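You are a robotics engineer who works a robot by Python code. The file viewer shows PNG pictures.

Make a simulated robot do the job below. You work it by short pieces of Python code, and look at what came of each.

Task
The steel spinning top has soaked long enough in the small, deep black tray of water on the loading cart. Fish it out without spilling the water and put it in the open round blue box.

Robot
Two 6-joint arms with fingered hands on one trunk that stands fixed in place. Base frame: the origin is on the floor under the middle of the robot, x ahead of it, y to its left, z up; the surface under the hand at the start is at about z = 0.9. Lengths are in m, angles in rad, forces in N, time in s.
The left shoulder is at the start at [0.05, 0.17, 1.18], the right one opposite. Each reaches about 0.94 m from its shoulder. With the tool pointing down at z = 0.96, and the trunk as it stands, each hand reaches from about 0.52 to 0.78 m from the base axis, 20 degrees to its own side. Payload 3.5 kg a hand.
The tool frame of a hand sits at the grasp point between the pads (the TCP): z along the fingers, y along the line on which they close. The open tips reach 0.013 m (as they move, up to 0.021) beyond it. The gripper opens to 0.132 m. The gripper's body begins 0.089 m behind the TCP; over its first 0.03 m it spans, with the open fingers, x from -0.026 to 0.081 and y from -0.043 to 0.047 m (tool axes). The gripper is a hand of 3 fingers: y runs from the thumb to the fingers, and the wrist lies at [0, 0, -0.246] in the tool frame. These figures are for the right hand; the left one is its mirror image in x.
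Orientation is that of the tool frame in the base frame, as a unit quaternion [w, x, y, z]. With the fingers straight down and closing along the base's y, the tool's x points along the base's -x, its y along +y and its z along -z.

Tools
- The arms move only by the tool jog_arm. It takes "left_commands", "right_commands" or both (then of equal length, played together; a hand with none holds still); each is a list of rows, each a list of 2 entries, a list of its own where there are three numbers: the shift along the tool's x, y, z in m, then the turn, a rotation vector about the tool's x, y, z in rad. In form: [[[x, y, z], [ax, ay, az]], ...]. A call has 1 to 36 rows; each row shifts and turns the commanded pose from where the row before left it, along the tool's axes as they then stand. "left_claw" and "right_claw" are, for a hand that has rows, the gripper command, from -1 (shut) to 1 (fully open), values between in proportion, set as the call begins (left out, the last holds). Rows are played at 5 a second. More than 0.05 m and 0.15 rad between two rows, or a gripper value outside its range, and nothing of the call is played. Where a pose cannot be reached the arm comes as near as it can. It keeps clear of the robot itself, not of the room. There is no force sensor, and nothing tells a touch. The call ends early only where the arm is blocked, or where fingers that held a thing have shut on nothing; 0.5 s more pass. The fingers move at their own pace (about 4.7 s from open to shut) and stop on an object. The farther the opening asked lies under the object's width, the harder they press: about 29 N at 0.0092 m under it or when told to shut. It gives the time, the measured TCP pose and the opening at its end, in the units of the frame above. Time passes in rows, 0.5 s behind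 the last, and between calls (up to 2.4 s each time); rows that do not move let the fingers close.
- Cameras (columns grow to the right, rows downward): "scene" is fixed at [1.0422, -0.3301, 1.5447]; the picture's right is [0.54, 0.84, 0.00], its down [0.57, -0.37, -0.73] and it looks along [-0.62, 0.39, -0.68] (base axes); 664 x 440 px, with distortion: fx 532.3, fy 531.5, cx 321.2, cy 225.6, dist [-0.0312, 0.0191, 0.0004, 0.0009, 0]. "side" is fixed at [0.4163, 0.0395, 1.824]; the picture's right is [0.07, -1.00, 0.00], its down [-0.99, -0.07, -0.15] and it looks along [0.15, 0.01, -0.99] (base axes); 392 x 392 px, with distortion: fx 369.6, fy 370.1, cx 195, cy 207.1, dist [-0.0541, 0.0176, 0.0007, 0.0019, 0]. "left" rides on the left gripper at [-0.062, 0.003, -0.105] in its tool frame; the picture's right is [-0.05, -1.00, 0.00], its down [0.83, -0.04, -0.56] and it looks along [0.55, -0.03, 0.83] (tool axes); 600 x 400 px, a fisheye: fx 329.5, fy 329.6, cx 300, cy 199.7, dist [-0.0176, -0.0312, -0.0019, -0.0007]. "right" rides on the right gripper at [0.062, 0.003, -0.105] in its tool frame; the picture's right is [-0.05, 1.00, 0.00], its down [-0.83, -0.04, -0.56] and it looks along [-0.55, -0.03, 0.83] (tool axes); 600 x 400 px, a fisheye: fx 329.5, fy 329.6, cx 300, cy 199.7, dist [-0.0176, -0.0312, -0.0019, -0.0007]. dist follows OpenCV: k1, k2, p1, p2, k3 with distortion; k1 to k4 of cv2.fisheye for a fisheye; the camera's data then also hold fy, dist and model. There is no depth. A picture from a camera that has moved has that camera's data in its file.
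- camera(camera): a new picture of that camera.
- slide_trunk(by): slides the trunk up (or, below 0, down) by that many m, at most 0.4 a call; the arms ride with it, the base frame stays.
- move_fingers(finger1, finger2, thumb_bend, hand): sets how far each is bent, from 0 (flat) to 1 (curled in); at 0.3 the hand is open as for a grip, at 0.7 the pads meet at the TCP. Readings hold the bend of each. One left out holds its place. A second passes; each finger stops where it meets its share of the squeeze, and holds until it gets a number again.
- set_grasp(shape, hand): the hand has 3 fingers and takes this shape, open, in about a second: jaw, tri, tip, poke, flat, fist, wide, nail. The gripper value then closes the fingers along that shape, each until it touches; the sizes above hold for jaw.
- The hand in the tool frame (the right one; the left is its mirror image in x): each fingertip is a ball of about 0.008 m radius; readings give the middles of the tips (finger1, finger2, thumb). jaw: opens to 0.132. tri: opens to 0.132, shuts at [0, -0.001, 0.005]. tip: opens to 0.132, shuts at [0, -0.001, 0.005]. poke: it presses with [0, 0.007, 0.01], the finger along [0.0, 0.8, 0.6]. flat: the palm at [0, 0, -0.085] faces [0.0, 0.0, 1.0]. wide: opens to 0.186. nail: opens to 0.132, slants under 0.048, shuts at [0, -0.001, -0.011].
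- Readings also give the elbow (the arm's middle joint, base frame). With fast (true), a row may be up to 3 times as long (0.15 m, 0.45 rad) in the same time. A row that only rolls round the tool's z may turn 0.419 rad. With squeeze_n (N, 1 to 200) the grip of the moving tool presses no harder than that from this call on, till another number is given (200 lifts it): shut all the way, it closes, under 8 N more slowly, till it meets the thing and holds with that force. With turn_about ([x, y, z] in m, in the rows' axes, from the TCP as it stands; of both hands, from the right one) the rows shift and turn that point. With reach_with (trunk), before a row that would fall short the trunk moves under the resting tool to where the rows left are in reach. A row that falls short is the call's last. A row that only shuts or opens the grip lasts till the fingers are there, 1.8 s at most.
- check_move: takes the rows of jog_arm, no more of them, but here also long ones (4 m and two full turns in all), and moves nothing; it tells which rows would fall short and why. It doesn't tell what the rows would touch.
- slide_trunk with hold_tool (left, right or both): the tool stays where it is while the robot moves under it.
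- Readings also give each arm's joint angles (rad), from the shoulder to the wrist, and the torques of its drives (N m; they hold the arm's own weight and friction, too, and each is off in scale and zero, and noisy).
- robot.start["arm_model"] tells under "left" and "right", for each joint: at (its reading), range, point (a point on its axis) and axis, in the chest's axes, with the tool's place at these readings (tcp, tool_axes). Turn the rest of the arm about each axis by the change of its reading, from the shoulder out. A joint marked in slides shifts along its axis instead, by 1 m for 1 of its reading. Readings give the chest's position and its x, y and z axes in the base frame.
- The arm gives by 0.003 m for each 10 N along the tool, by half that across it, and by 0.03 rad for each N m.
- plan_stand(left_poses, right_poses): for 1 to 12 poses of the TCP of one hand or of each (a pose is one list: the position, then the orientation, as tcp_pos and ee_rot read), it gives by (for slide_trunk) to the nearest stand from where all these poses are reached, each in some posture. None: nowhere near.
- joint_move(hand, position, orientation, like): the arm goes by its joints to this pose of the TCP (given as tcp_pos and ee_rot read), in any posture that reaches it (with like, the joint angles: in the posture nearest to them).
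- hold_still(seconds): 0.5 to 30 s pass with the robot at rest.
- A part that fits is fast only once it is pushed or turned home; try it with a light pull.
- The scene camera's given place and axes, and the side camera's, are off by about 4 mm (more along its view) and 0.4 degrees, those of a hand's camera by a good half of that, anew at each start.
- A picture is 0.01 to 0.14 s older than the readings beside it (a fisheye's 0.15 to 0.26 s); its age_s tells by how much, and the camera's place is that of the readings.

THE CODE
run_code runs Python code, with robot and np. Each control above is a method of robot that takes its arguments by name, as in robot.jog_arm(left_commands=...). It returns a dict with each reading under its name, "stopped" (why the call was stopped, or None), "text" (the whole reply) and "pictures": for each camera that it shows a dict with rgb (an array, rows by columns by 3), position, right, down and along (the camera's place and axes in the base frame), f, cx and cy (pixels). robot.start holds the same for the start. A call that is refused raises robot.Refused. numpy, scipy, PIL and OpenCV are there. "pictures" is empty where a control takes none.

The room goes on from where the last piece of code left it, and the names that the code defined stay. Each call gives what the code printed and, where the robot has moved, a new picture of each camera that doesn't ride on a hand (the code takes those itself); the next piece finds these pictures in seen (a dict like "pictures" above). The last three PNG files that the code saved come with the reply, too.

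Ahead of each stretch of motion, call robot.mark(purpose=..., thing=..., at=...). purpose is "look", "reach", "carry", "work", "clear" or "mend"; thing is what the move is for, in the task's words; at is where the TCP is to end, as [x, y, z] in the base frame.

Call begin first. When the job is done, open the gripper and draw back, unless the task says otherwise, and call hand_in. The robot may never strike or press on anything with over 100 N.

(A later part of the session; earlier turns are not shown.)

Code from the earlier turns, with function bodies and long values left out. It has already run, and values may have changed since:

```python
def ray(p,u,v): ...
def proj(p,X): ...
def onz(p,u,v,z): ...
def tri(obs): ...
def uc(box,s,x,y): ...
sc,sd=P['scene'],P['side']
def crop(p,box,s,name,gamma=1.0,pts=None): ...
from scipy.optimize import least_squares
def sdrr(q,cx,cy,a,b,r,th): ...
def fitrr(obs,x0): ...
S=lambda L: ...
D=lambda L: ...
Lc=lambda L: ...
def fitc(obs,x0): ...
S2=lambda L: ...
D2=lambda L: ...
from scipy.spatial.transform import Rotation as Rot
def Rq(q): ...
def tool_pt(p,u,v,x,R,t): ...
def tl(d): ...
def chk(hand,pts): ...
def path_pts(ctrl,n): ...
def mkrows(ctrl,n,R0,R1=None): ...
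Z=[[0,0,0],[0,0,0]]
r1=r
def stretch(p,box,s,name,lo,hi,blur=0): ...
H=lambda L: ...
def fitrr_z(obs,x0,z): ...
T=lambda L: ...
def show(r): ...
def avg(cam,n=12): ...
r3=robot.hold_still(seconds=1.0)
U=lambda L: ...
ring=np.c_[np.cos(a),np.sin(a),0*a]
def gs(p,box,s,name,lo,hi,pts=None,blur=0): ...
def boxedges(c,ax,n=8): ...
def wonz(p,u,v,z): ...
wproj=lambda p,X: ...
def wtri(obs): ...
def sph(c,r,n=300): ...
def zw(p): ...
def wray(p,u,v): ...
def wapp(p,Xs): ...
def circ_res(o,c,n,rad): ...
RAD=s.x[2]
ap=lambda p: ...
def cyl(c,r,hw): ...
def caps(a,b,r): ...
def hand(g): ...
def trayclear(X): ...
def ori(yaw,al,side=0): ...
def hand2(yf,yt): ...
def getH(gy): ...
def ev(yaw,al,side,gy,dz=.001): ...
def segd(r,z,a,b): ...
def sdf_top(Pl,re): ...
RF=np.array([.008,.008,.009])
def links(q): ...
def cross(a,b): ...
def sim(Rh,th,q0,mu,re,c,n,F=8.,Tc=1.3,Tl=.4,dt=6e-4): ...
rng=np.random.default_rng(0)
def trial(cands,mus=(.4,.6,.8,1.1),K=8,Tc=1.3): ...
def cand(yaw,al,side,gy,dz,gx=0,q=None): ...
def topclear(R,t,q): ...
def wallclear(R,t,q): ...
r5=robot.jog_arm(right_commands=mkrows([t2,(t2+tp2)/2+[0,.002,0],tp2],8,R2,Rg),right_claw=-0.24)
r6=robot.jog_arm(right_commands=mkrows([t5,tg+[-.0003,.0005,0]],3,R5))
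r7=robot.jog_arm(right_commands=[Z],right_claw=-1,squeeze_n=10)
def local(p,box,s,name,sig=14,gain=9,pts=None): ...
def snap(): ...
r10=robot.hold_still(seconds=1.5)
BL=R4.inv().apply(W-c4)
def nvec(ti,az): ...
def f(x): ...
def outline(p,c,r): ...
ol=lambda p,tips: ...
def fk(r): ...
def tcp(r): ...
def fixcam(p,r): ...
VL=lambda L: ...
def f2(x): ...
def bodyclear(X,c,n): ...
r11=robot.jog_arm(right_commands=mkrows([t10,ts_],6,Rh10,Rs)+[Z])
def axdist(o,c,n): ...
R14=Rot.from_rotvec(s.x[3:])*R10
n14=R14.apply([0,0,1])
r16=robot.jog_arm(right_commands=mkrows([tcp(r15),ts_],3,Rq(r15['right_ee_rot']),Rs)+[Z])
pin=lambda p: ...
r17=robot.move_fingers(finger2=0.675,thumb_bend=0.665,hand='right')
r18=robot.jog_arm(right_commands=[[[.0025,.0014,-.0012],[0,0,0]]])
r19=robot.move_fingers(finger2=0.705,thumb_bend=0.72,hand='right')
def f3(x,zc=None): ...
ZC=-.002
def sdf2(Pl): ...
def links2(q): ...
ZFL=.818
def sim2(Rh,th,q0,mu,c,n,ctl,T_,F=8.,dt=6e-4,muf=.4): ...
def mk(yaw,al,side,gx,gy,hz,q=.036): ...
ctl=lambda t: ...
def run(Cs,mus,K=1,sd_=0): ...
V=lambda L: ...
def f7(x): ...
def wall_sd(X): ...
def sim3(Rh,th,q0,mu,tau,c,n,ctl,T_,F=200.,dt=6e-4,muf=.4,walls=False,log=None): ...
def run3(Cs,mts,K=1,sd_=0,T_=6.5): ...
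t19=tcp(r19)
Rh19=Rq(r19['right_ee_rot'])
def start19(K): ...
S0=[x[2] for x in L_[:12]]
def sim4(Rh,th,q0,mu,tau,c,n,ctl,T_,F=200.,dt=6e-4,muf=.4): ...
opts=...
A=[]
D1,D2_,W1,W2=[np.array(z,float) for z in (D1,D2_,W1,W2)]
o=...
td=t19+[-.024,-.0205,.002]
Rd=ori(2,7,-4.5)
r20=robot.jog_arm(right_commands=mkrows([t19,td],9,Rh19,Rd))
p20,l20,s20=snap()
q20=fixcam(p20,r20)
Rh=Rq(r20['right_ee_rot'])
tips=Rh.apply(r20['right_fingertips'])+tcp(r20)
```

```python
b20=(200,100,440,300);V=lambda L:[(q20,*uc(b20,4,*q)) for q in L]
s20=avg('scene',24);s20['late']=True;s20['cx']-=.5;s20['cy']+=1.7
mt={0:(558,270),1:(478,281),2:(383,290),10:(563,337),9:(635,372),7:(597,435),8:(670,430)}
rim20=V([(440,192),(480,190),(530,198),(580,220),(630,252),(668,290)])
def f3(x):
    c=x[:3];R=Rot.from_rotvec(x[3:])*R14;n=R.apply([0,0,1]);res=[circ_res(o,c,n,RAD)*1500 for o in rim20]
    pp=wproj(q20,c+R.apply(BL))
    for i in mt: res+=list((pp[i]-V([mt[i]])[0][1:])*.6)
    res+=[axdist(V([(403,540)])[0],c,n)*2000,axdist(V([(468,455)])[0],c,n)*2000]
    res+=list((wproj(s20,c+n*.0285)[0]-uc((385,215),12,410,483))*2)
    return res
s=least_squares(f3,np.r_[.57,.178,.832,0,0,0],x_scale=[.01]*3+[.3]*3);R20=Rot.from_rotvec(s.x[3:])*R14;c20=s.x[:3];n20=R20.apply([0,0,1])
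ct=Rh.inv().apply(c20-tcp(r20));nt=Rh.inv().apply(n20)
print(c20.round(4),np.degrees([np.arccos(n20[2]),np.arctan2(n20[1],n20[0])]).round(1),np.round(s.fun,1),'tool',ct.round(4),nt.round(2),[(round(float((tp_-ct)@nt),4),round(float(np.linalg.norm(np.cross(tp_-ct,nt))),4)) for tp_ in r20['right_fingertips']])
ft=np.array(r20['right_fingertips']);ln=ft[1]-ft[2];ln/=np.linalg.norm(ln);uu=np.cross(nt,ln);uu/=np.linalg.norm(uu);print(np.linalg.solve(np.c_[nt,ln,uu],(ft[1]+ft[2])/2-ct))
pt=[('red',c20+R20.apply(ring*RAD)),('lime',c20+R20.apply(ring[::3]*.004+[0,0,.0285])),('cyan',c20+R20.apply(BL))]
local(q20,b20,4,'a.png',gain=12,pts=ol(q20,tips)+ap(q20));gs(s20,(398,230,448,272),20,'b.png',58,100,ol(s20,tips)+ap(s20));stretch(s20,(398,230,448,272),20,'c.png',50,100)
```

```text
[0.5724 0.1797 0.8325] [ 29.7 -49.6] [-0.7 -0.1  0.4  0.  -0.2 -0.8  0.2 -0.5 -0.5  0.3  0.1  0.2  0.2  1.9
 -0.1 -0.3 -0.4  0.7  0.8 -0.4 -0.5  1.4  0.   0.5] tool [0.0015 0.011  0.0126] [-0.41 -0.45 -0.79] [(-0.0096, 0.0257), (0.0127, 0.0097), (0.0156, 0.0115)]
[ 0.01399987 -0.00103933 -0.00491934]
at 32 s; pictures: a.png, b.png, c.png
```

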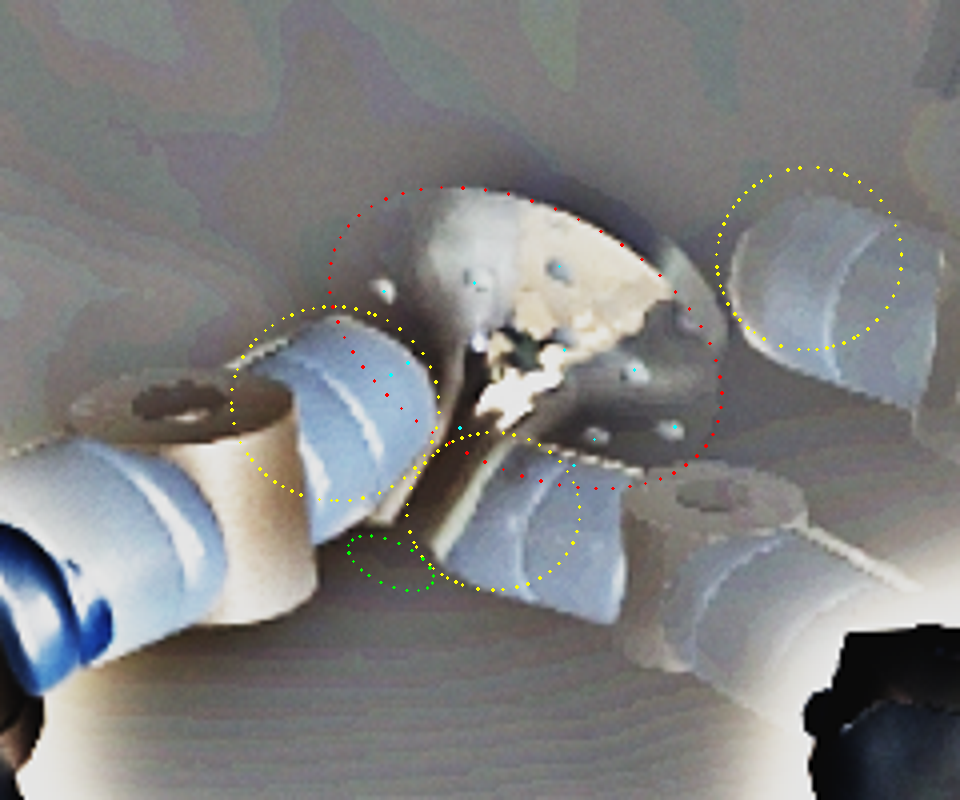

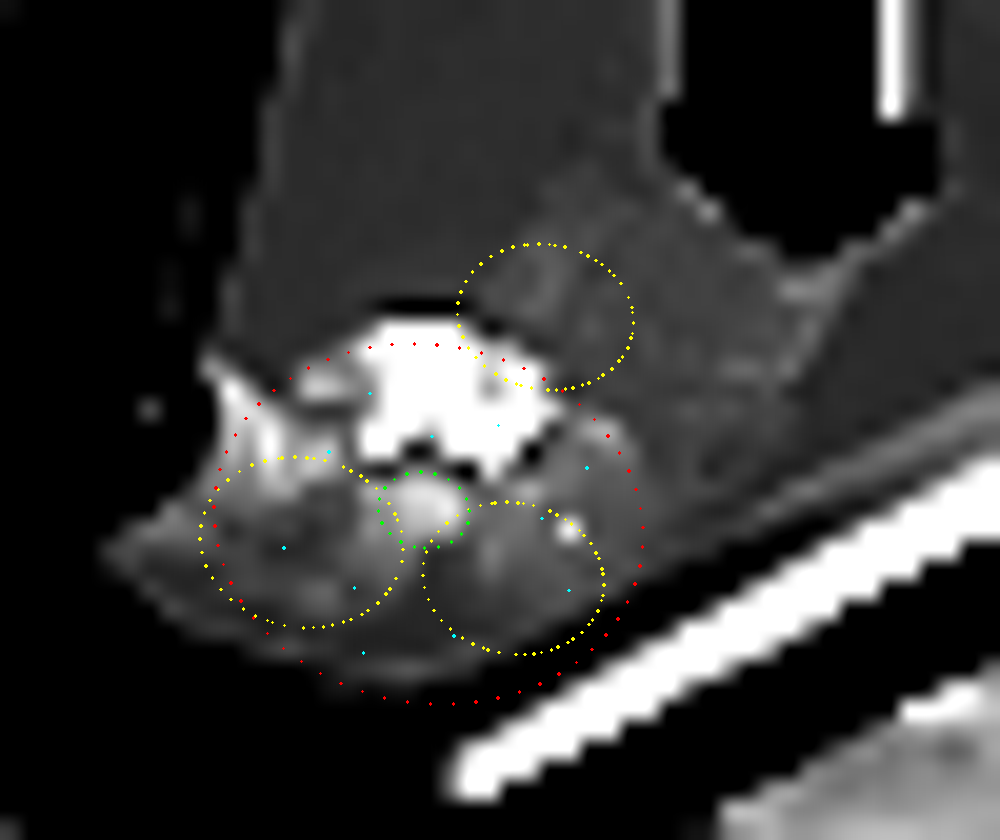

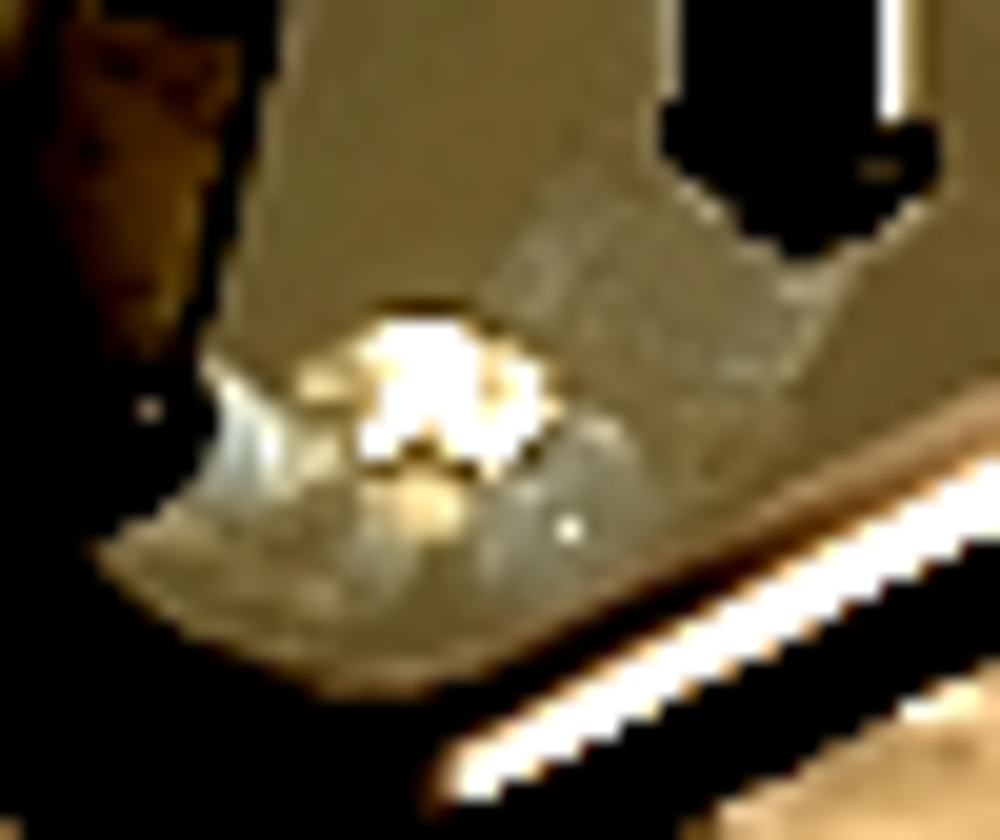

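```python
t20=tcp(r20);Rh20=Rq(r20['right_ee_rot'])
L_=[]
for _ in range(2500):
    ti=np.radians(30+rng.normal(0,2));c=np.array([.571,.1805,ZFL+.018*np.cos(ti)])+np.r_[rng.normal(0,.0015,2),0];n=nvec(ti,np.radians(-50+rng.normal(0,4)));t=t20+[0,0,rng.normal(0,.0015)]
    q=np.array([.039,.009,.007]);tip,_=links2(q[None]);a_=np.cross([0,0,1],n);M=Rot.from_rotvec(a_/np.linalg.norm(a_)*ti).as_matrix()
    d,_=sdf2((Rh20.apply(tip[0,:3])+t-c-n*ZC)@M);g=d-RF;L_.append((max(np.abs(g[1:]).max(),-g[0]),g,(t,q,c,n)))
L_.sort(key=lambda x:x[0]);S1=[x[2] for x in L_[:12]];print(L_[11][0])
opts=[((0,.008,.008),(2,4,-2)),((0,.009,.006),(12,3,-1)),((0,.009,.008),(25,0,0)),((-.003,.010,.006),(25,0,0)),((-.003,.010,.003),(25,0,0)),((-.003,.010,.006),(35,0,0))]
A=[];D1=[];W1=[]
for d1,o1 in opts:
    for j,(t,q,c,n) in enumerate(S1): A.append((Rh20.as_matrix(),t,q,(.35,.55)[j%2],.2,c,n));D1.append(d1);W1.append((ori(*o1)*Rh20.inv()).as_rotvec())
D1,W1=np.array(D1),np.array(W1)
o=sim4(*[np.array(z,float) for z in zip(*A)],lambda t:(D1*(.3<t<2.1)/1.8,W1*(.3<t<2.1)/1.8,np.array([.037,.034,.035])),4.,F=10,muf=np.tile([.3,.3,.7,.7],len(A)//4))
for i,op in enumerate(opts):
    sl=slice(12*i,12*i+12);n=o['n'][sl]
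    wc=np.min([wallclear(Rot.from_rotvec(W1[12*i]*u_)*Rh20,t20+np.array(op[0])*u_,[.035,.035,min(.035,.012+.03*u_)]) for u_ in (0,.25,.5,.75,1)],0)
    print(op,(wc*1000).round(),'c',o['c'][sl].mean(0).round(3),o['c'][sl].std(0).round(3),'az',np.degrees(np.arctan2(n[:,1],n[:,0])).round().astype(int))
```

```text
0.00021830323575460896
((0, 0.008, 0.008), (2, 4, -2)) [ 3.  6. 24. 29. 36.] c [0.571 0.18  0.832] [0.001 0.001 0.   ] az [-47 -46 -47 -45 -48 -46 -32 -43 -43 -50 -52 -43]
((0, 0.009, 0.006), (12, 3, -1)) [ 2.  4. 24. 29. 36.] c [0.572 0.181 0.832] [0.001 0.001 0.   ] az [-31 -33 -34 -32 -42 -46 -21 -43 -31 -35 -42 -43]
((0, 0.009, 0.008), (25, 0, 0)) [ 3.  5. 24. 29. 34.] c [0.573 0.182 0.832] [0.001 0.002 0.   ] az [-22 -25 -25 -22 -36 -46 -16 -43 -22 -28 -33 -43]
((-0.003, 0.01, 0.006), (25, 0, 0)) [ 3.  3. 24. 29. 33.] c [0.573 0.184 0.832] [0.001 0.002 0.   ] az [-12 -14 -14  -3 -21 -31  -5 -29 -12 -16 -19 -31]
((-0.003, 0.01, 0.003), (25, 0, 0)) [ 3.  3. 24. 29. 31.] c [0.573 0.186 0.832] [0.001 0.002 0.   ] az [ -4  -7   3  10  -9 -17   3 -15  -4  -9  -7 -19]
((-0.003, 0.01, 0.006), (35, 0, 0)) [ 3.  5. 24. 29. 35.] c [0.573 0.186 0.832] [0.001 0.002 0.   ] az [ -2  -4   2  10  -8 -17   4 -16  -2  -7  -7 -19]
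at 32 s; pictures: none, as the robot has not moved
```

```python
te=t20+[0,.0095,.008];Re=ori(5,3,-1)
robot.mark(purpose="mend",thing="steel spinning top",at=[.571,.18,.832])
r21=robot.jog_arm(right_commands=mkrows([t20,te],8,Rh20,Re)+[Z,Z],right_claw=-0.2,squeeze_n=200);show(r21);print(tcp(r21))
p21,l21,s21=snap();q21=fixcam(p21,r21);l21['cx']-=.3;l21['cy']-=.6
s21=avg('scene',20);s21['late']=True;s21['cx']-=.5;s21['cy']+=1.7
Rh=Rq(r21['right_ee_rot']);tips=Rh.apply(r21['right_fingertips'])+tcp(r21)
b21=(220,100,400,260)
local(q21,b21,6,'a.png',gain=12,pts=ol(q21,tips)+ap(q21));gs(s21,(398,230,448,272),20,'b.png',58,100,ol(s21,tips)+ap(s21));gs(l21,(420,55,490,115),14,'c.png',48,80,ol(l21,tips)+ap(l21))
```

```text
{'stopped': None, 'time': 33.8, 'right_tcp_pos': [0.5742, 0.1773, 0.8533], 'right_ee_rot': [0.029, -0.042, 0.999, -0.008], 'right_finger_gap': 0.0521, 'right_bend': [0.54, 0.55, 0.54], 'right_fingertips': [[0.0117, 0.0341, 0.0049], [-0.0115, 0.0328, 0.0052], [-0.0001, -0.0346, 0.004]], 'right_joint torques': [-2.14, 13.36, -0.12, -2.08, 0.62, 0.49, -0.13]}
[0.57278714 0.17668418 0.85260956]
at 34 s; pictures: scene, side, a.png, b.png, c.png
```

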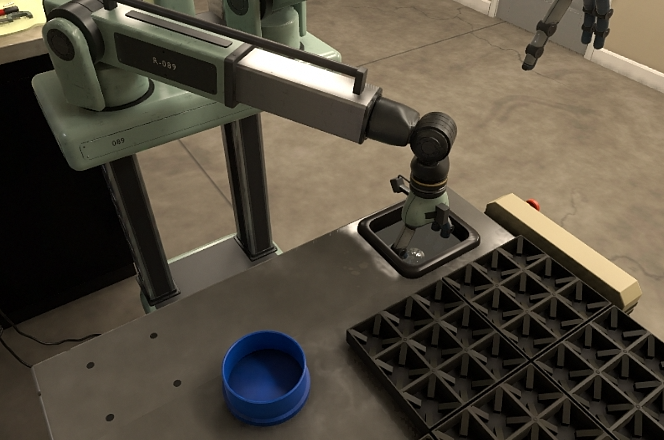

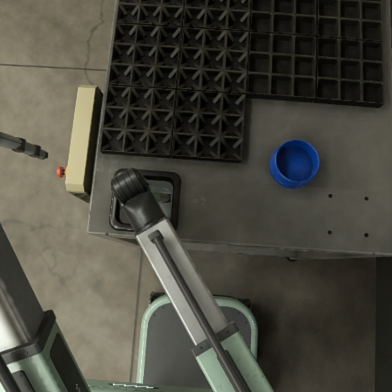

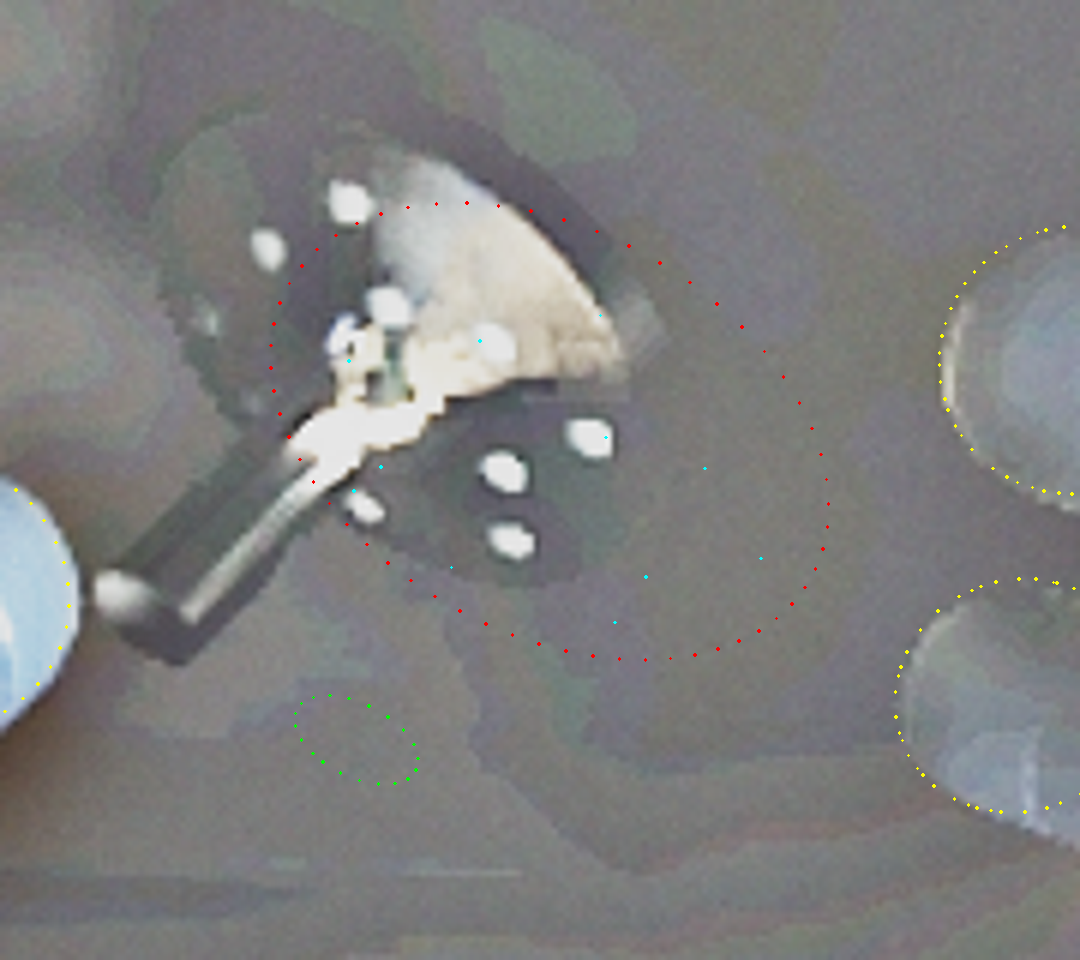

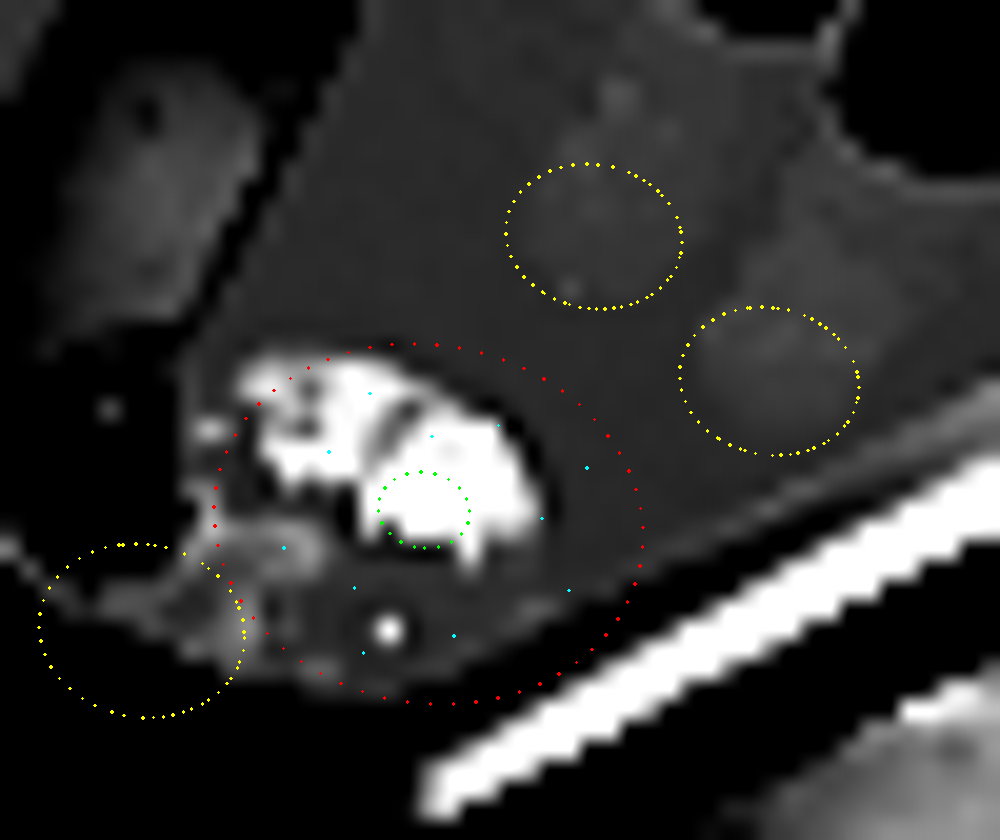

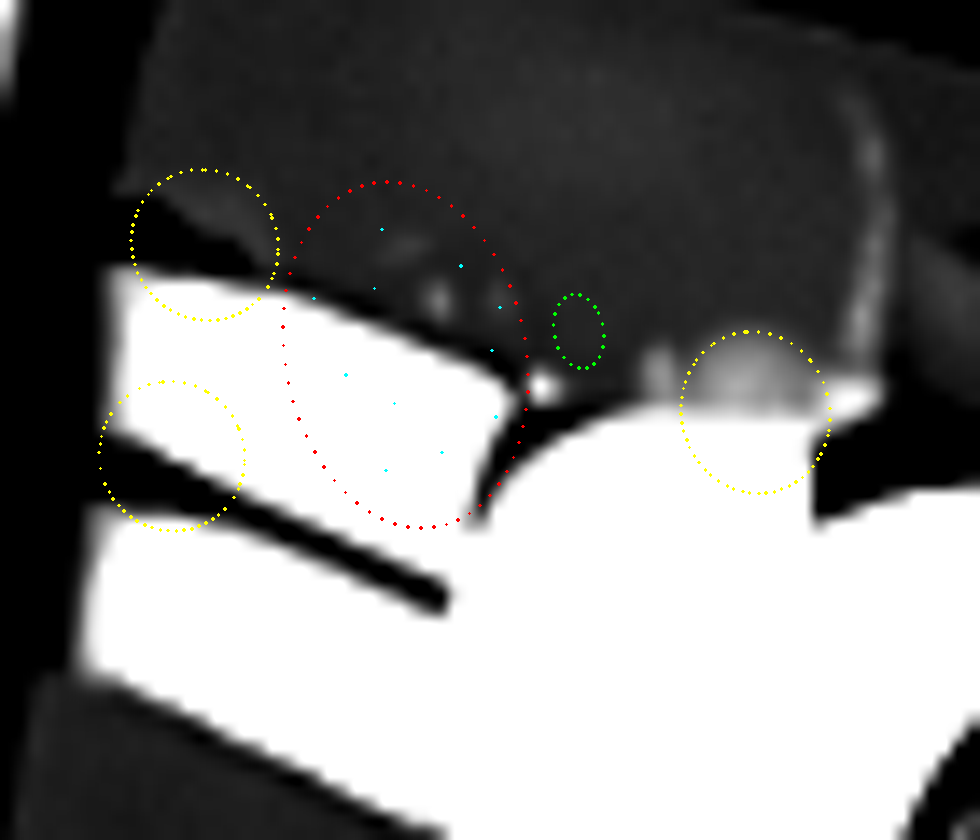

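```python
def g_(p): return np.asarray(p['rgb']).astype(np.float32).mean(2)
def cmp(a,b,box,s,name):
    A_,B_=g_(a),g_(b);B_*=np.median(A_[box[1]:box[3],box[0]:box[2]])/np.median(B_[box[1]:box[3],box[0]:box[2]])
    crop({'rgb':np.clip(np.dstack([A_,B_,B_]),0,255)},box,s,name,.6)
cmp(sc,s21,(345,175,495,295),7,'a.png');cmp(l20,l21,(395,20,535,160),7,'b.png');crop(p21,(0,0,600,400),2,'c.png',.6)
for r in (r1,r3,r5,r6,r7,r10,r11,r16,r17,r18,r19,r20,r21): print(r['time'],r['right_joint torques'])
```

```text
4.8 [-0.18, 13.55, -0.11, -0.61, 0.09, -0.13, -0.08]
7.7 [-0.29, 12.84, -0.24, -2.99, 0.06, -0.03, -0.03]
9.7 [-0.43, 11.41, -0.06, -4.59, 0.04, 0.24, -0.12]
10.7 [-1.02, 8.8, -0.25, -3.15, 0.23, -0.11, -0.01]
13.1 [-0.91, 11.01, -0.14, -4.64, 0.29, 0.13, -0.05]
17.4 [-0.44, 12.15, -0.18, -4.33, 0.1, 0.14, -0.05]
19.0 [-0.53, 12.71, -0.33, -3.91, 0.02, 0.17, -0.02]
25.2 [-0.32, 12.05, -0.18, -5.03, 0.07, 0.01, -0.06]
26.6 [-0.39, 12.47, -0.05, -4.58, 0.13, 0.15, -0.04]
27.7 [-1.27, 12.03, -0.16, -4.76, 0.16, 0.16, -0.02]
29.2 [-0.74, 12.46, -0.25, -4.0, 0.26, 0.26, -0.09]
31.5 [-0.69, 12.92, -0.23, -4.49, -0.2, -0.1, -0.02]
33.8 [-2.14, 13.36, -0.12, -2.08, 0.62, 0.49, -0.13]
at 34 s; pictures: a.png, b.png, c.png
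```

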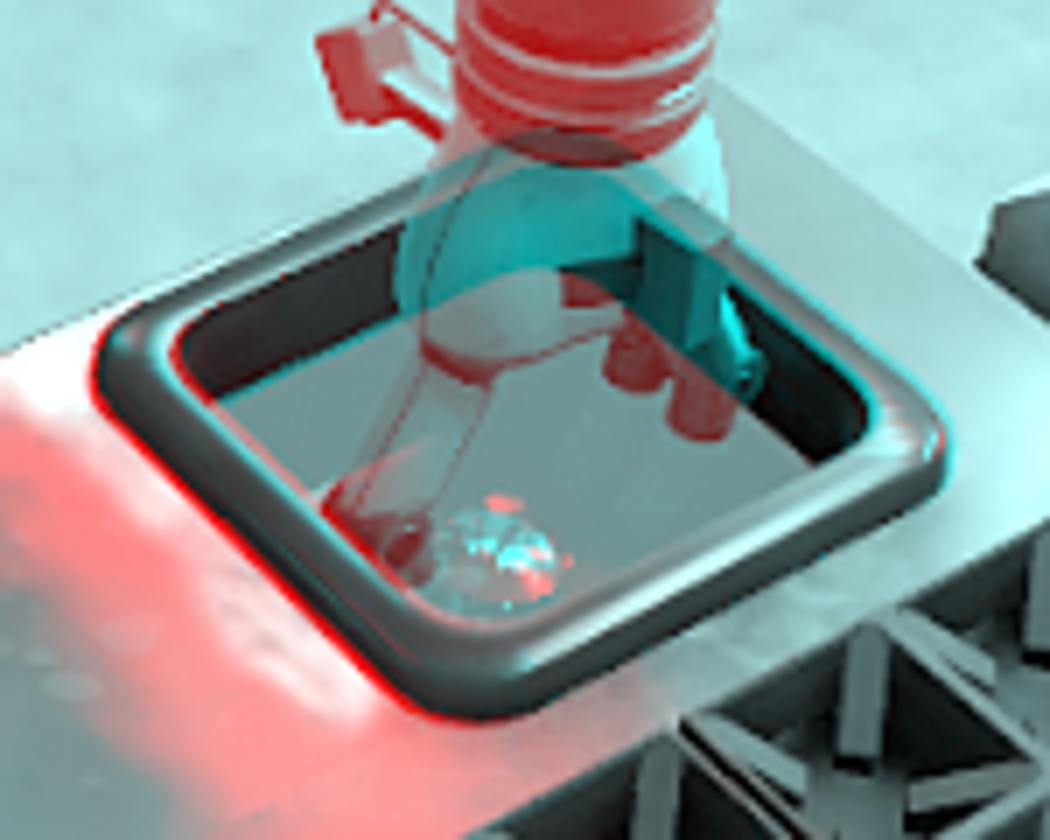

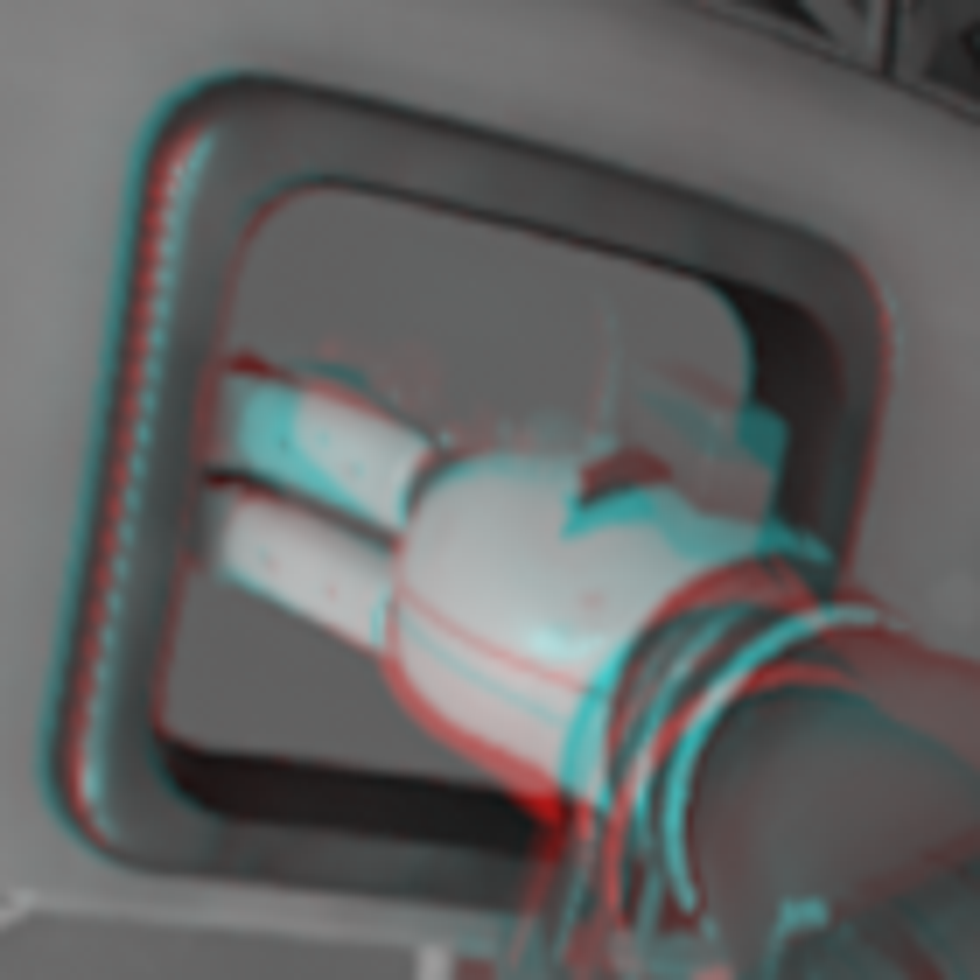

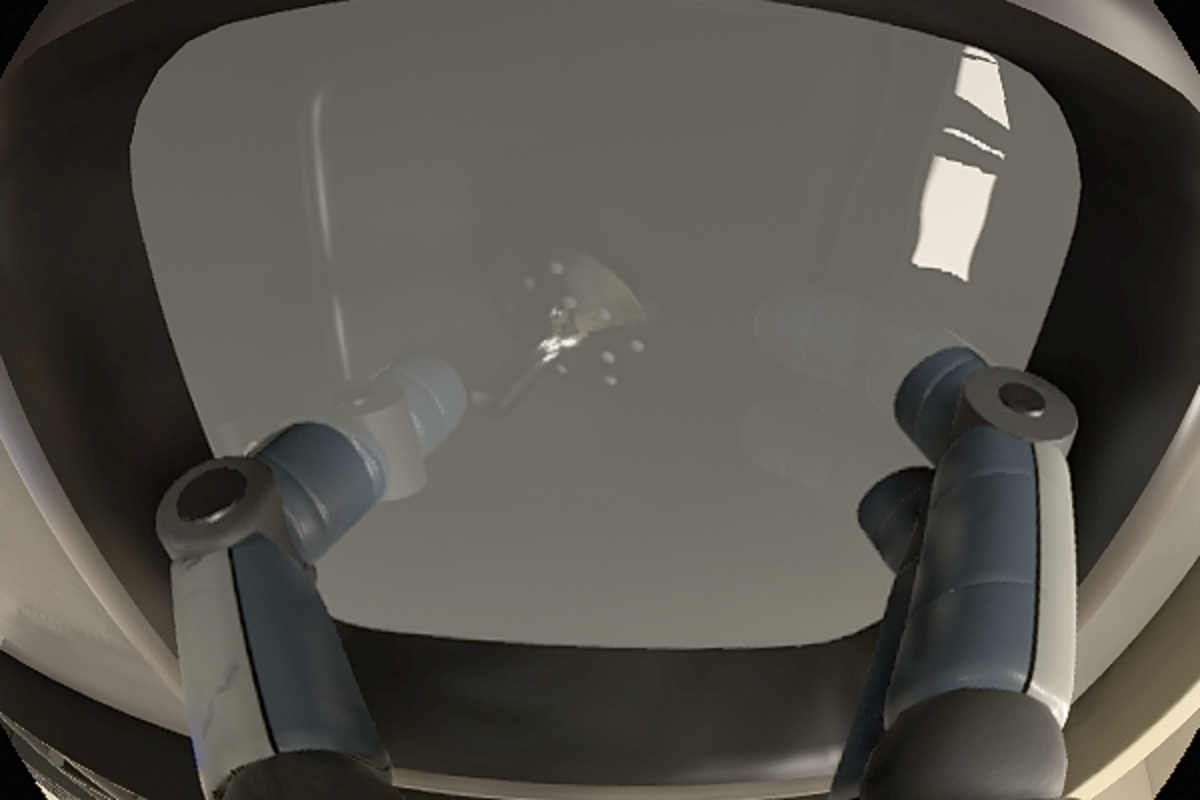

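```python
V=lambda L:[(q21,*uc(b21,6,*q)) for q in L]
mt={0:(349,202),1:(268,249),2:(208,320),10:(390,305),9:(492,343),7:(505,471),8:(590,438),6:(512,541),5:(364,506)}
rim21=V([(410,152),(470,185),(530,232),(580,290),(620,350),(160,270),(200,370),(450,570),(530,588),(600,560)])
def f3(x):
    c=x[:3];R=Rot.from_rotvec(x[3:])*R14;n=R.apply([0,0,1]);res=[circ_res(o,c,n,RAD)*1200 for o in rim21]
    pp=wproj(q21,c+R.apply(BL))
    k=np.linalg.norm(pp[None]-np.array([V([v])[0][1:] for v in mt.values()])[:,None],axis=2).argmin(1)
    for j,v in zip(k,mt.values()): res+=list((pp[j]-V([v])[0][1:])*.5)
    res+=[axdist(V([(245,520)])[0],c,n)*2000]+list(wproj(q21,c+n*.0285)[0]-V([(138,627)])[0][1:])
    res+=[(c[2]-.832)*1500]
    return res
best=min((least_squares(f3,np.r_[.567,.168,.832,(Rot.from_euler('z',-15,degrees=True)*Rot.from_rotvec(n14*a)).as_rotvec()],x_scale=[.01]*3+[.3]*3,loss='soft_l1',max_nfev=60) for a in (-.5,-.25,0,.25,.5)),key=lambda s:s.cost);s=best
R21=Rot.from_rotvec(s.x[3:])*R14;c21=s.x[:3];n21=R21.apply([0,0,1])
print(c21.round(4),np.degrees([np.arccos(n21[2]),np.arctan2(n21[1],n21[0])]).round(1),np.round(s.fun,1))
pt=[('red',c21+R21.apply(ring*RAD)),('lime',c21+R21.apply(ring[::3]*.004+[0,0,.0285])),('cyan',c21+R21.apply(BL))]
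local(q21,b21,6,'a.png',gain=12,pts=ap(q21));gs(s21,(398,230,448,272),20,'b.png',58,110,ap(s21));gs(l21,(420,55,490,115),14,'c.png',48,80,ap(l21))
```

```text
[0.5671 0.1702 0.8314] [ 39.7 -56.3] [-0.7 -0.4 -0.2 -0.4 -0.3 -0.5 -0.  -0.2  0.2 -0.9  0.1 -0.3 -0.1  0.2
 -0.1 -1.3 -0.3  1.5  0.1 -0.2 -0.4  0.3  0.8 -0.2  0.7 -0.2  0.4  0.
  0.1 -2.2  3.  -1. ]
at 34 s; pictures: a.png, b.png, c.png
```

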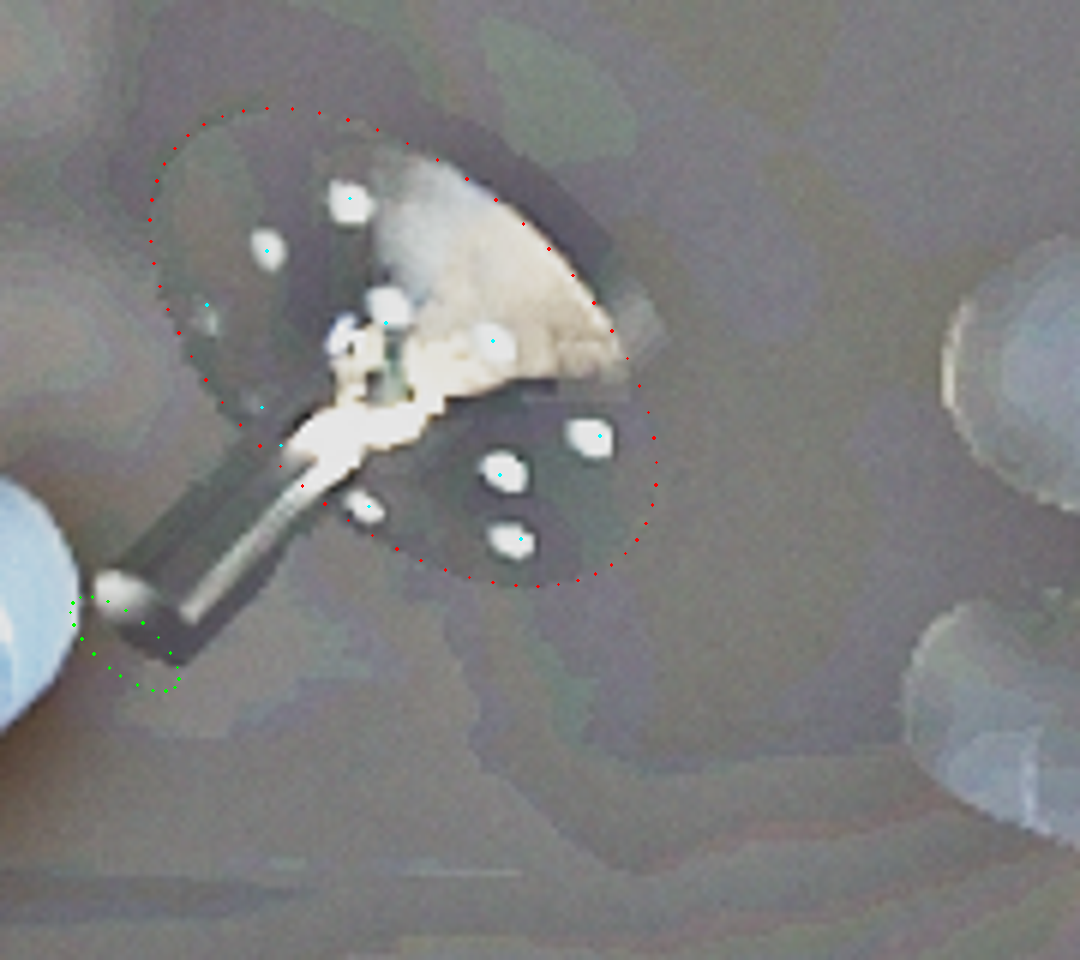

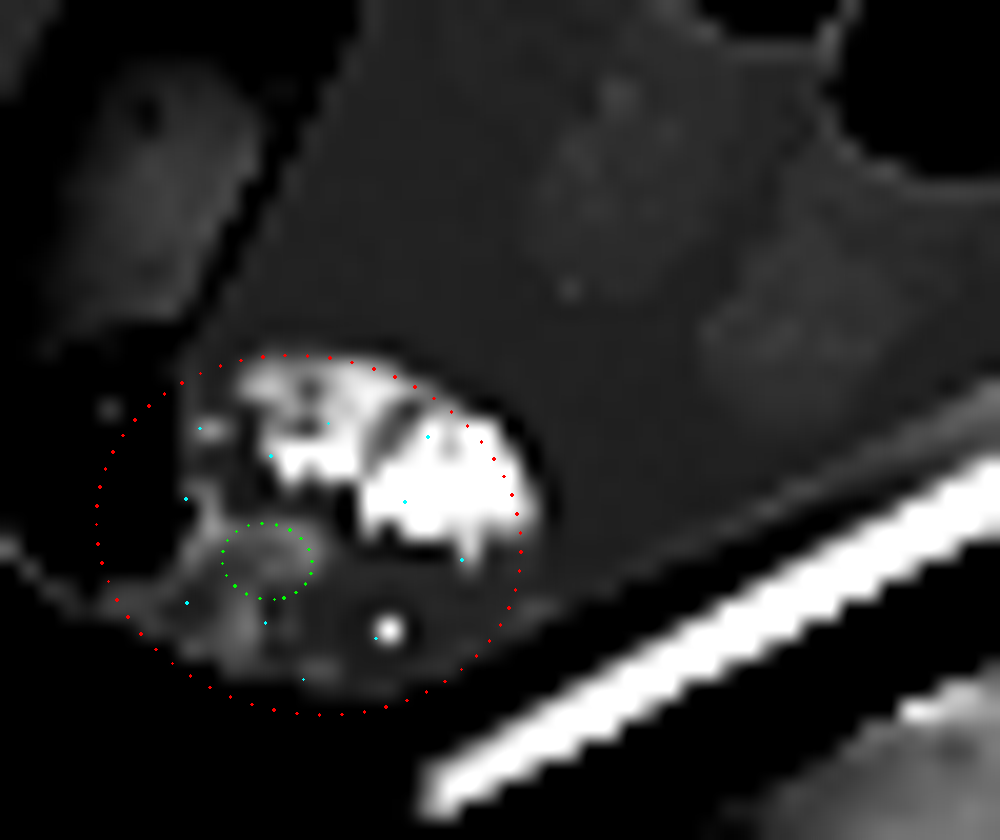

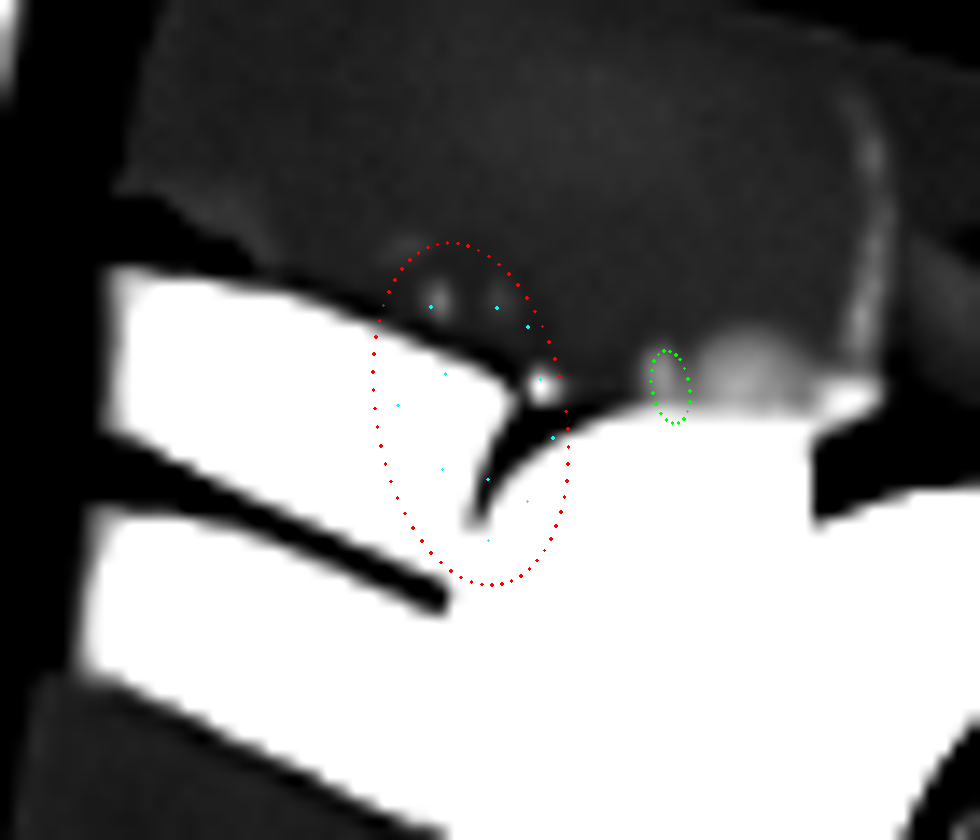

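```python
t21=tcp(r21);Rh21=Rq(r21['right_ee_rot'])
def ext(R,t,q):
    h=hand2(q[0],-q[2]);a=R.apply(h['thumb'])+t;b=R.apply(h['fing'])+t;a=a[a[:,2]<.912];b=b[b[:,2]<.912]
    return np.round([a[:,1].min(),b[:,1].max(),a[:,0].max(),b[:,0].min()],4)
Rg2=ori(34,0,-1);tg2=np.array([.5668,.172,.8325])
rv=(Rh21.inv()*Rg2).as_rotvec();pts_,u=path_pts([t21,[.569,.1745,.848],tg2],8)
for p_,u_ in zip(pts_,u): print(ext(Rh21*Rot.from_rotvec(rv*u_),p_,[.0335,.0335,.0346]))
RF6=np.tile(RF,2)-.0008
opts=[(z,qt) for z in (.8315,.8335,.836) for qt in (.0135,.0145,.0155,.0165,.0175)]
A=[];QT=[]
for z,qt in opts:
    for j in range(16): A.append((Rg2.as_matrix(),np.r_[tg2[:2],z],[.034,.033,.0346],(.3,.45,.6,.8)[j%4],.2,np.array([.567,.1705,ZFL+.0146])+np.r_[rng.normal(0,.002,2),0],nvec(np.radians(36),np.radians(-56+rng.normal(0,10)))));QT.append([qt,qt,qt+.001])
QT=np.array(QT);N=len(A);zz=np.zeros((N,3))
o=sim4(*[np.array(z,float) for z in zip(*A)],lambda t:(zz+[0,0,.05*(2<t<3)],zz,QT),9.,F=29)
for i,op in enumerate(opts):
    sl=slice(16*i,16*i+16);print(op,(o['c'][sl,2]>.86).mean(),np.median(o['ct'][sl],0).round(3),np.abs(o['ct'][sl,0]).max().round(3),np.median(o['nt'][sl],0).round(2),np.median(o['Fy'][sl],0).round(1))
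```

```text
[0.1137 0.2393 0.5853 0.5441]
[0.1131 0.2393 0.5865 0.5419]
[0.1123 0.2392 0.5892 0.5377]
[0.1117 0.2389 0.593  0.5327]
[0.1116 0.2383 0.5975 0.5275]
[0.1122 0.2373 0.6019 0.5229]
[0.1132 0.2361 0.6058 0.5191]
[0.1142 0.235  0.6086 0.5165]
[0.1148 0.2344 0.6099 0.5154]
(0.8315, 0.0135) 1.0 [ 0.     0.004 -0.01 ] 0.0 [ 0.04 -0.81 -0.58] [1.3 1.  2.2]
(0.8315, 0.0145) 1.0 [ 0.     0.003 -0.008] 0.0 [-0.   -0.78 -0.63] [2.1 1.8 3.8]
(0.8315, 0.0155) 1.0 [ 0.     0.001 -0.004] 0.001 [-0.02 -0.72 -0.69] [2.5 2.3 4.8]
(0.8315, 0.0165) 1.0 [ 0.     0.001 -0.002] 0.001 [ 0.01 -0.68 -0.72] [1.7 1.7 3.5]
(0.8315, 0.0175) 1.0 [ 0.  0. -0.] 0.003 [-0.05 -0.65 -0.76] [0.8 0.9 1.7]
(0.8335, 0.0135) 0.875 [ 0.002  0.002 -0.007] 0.04 [ 0.1  -0.78 -0.58] [4.7 1.7 6.7]
(0.8335, 0.0145) 1.0 [ 0.001  0.001 -0.004] 0.002 [ 0.05 -0.71 -0.7 ] [4.3 3.1 7.4]
(0.8335, 0.0155) 1.0 [ 0.001  0.    -0.001] 0.003 [-0.02 -0.66 -0.74] [3.6 2.8 6.4]
(0.8335, 0.0165) 1.0 [ 0. -0.  0.] 0.002 [-0.01 -0.64 -0.77] [2.5 2.  4.5]
(0.8335, 0.0175) 1.0 [ 0.    -0.001  0.002] 0.002 [-0.03 -0.61 -0.79] [1.2 1.1 2.4]
(0.836, 0.0135) 0.6875 [ 0.003 -0.    -0.002] 0.072 [ 0.02 -0.72 -0.59] [5.1 1.3 8.4]
(0.836, 0.0145) 0.6875 [ 0.002 -0.001 -0.001] 0.035 [ 0.08 -0.67 -0.63] [3.9 1.4 7.5]
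(0.836, 0.0155) 1.0 [ 0.001 -0.     0.001] 0.002 [ 0.05 -0.64 -0.77] [4.6 2.5 7.1]
(0.836, 0.0165) 1.0 [ 0.001 -0.001  0.002] 0.003 [ 0.01 -0.6  -0.8 ] [3.2 1.9 5.1]
(0.836, 0.0175) 1.0 [ 0.    -0.001  0.003] 0.005 [ 0.04 -0.59 -0.81] [1.7 1.2 2.8]
at 34 s; pictures: none, as the robot has not moved
```

```python
tg2=np.array([.5663,.1728,.8325])
robot.mark(purpose="mend",thing="steel spinning top",at=tg2.tolist())
tc=t21+[0,.0015,.0005]   # commanded pose: the light touch holds the hand back a little
r22=robot.jog_arm(right_commands=mkrows([tc,[.569,.1775,.846],tg2],8,Re,Rg2)+[Z]);show(r22);print(tcp(r22))
p22,l22,s22=snap();q22=fixcam(p22,r22);l22['cx']-=.3;l22['cy']-=.6
Rh=Rq(r22['right_ee_rot']);tips=Rh.apply(r22['right_fingertips'])+tcp(r22)
print(Rh.inv().apply(c21-tcp(r22)),Rh.inv().apply(n21))
b22=(170,120,440,320)
local(q22,b22,4,'a.png',gain=12,pts=ol(q22,tips)+ap(q22));gs(s22,(390,222,455,280),15,'b.png',58,100,ol(s22,tips)+ap(s22));gs(l22,(420,55,500,125),12,'c.png',48,80,ol(l22,tips)+ap(l22))
```

```text
{'stopped': None, 'time': 35.8, 'right_tcp_pos': [0.566, 0.1742, 0.8316], 'right_ee_rot': [0.002, -0.291, 0.957, -0.01], 'right_finger_gap': 0.0531, 'right_bend': [0.54, 0.54, 0.54], 'right_fingertips': [[0.0117, 0.0341, 0.0049], [-0.012, 0.0355, 0.0047], [-0.0001, -0.0346, 0.004]], 'right_joint torques': [-0.58, 12.05, -0.31, -4.37, -0.01, -0.16, -0.13]}
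[0.56619208 0.17250685 0.83156052]
[ 0.00054424 -0.00245216  0.00025613] [ 0.00284399 -0.65392496 -0.75655407]
at 36 s; pictures: scene, side, a.png, b.png, c.png
```

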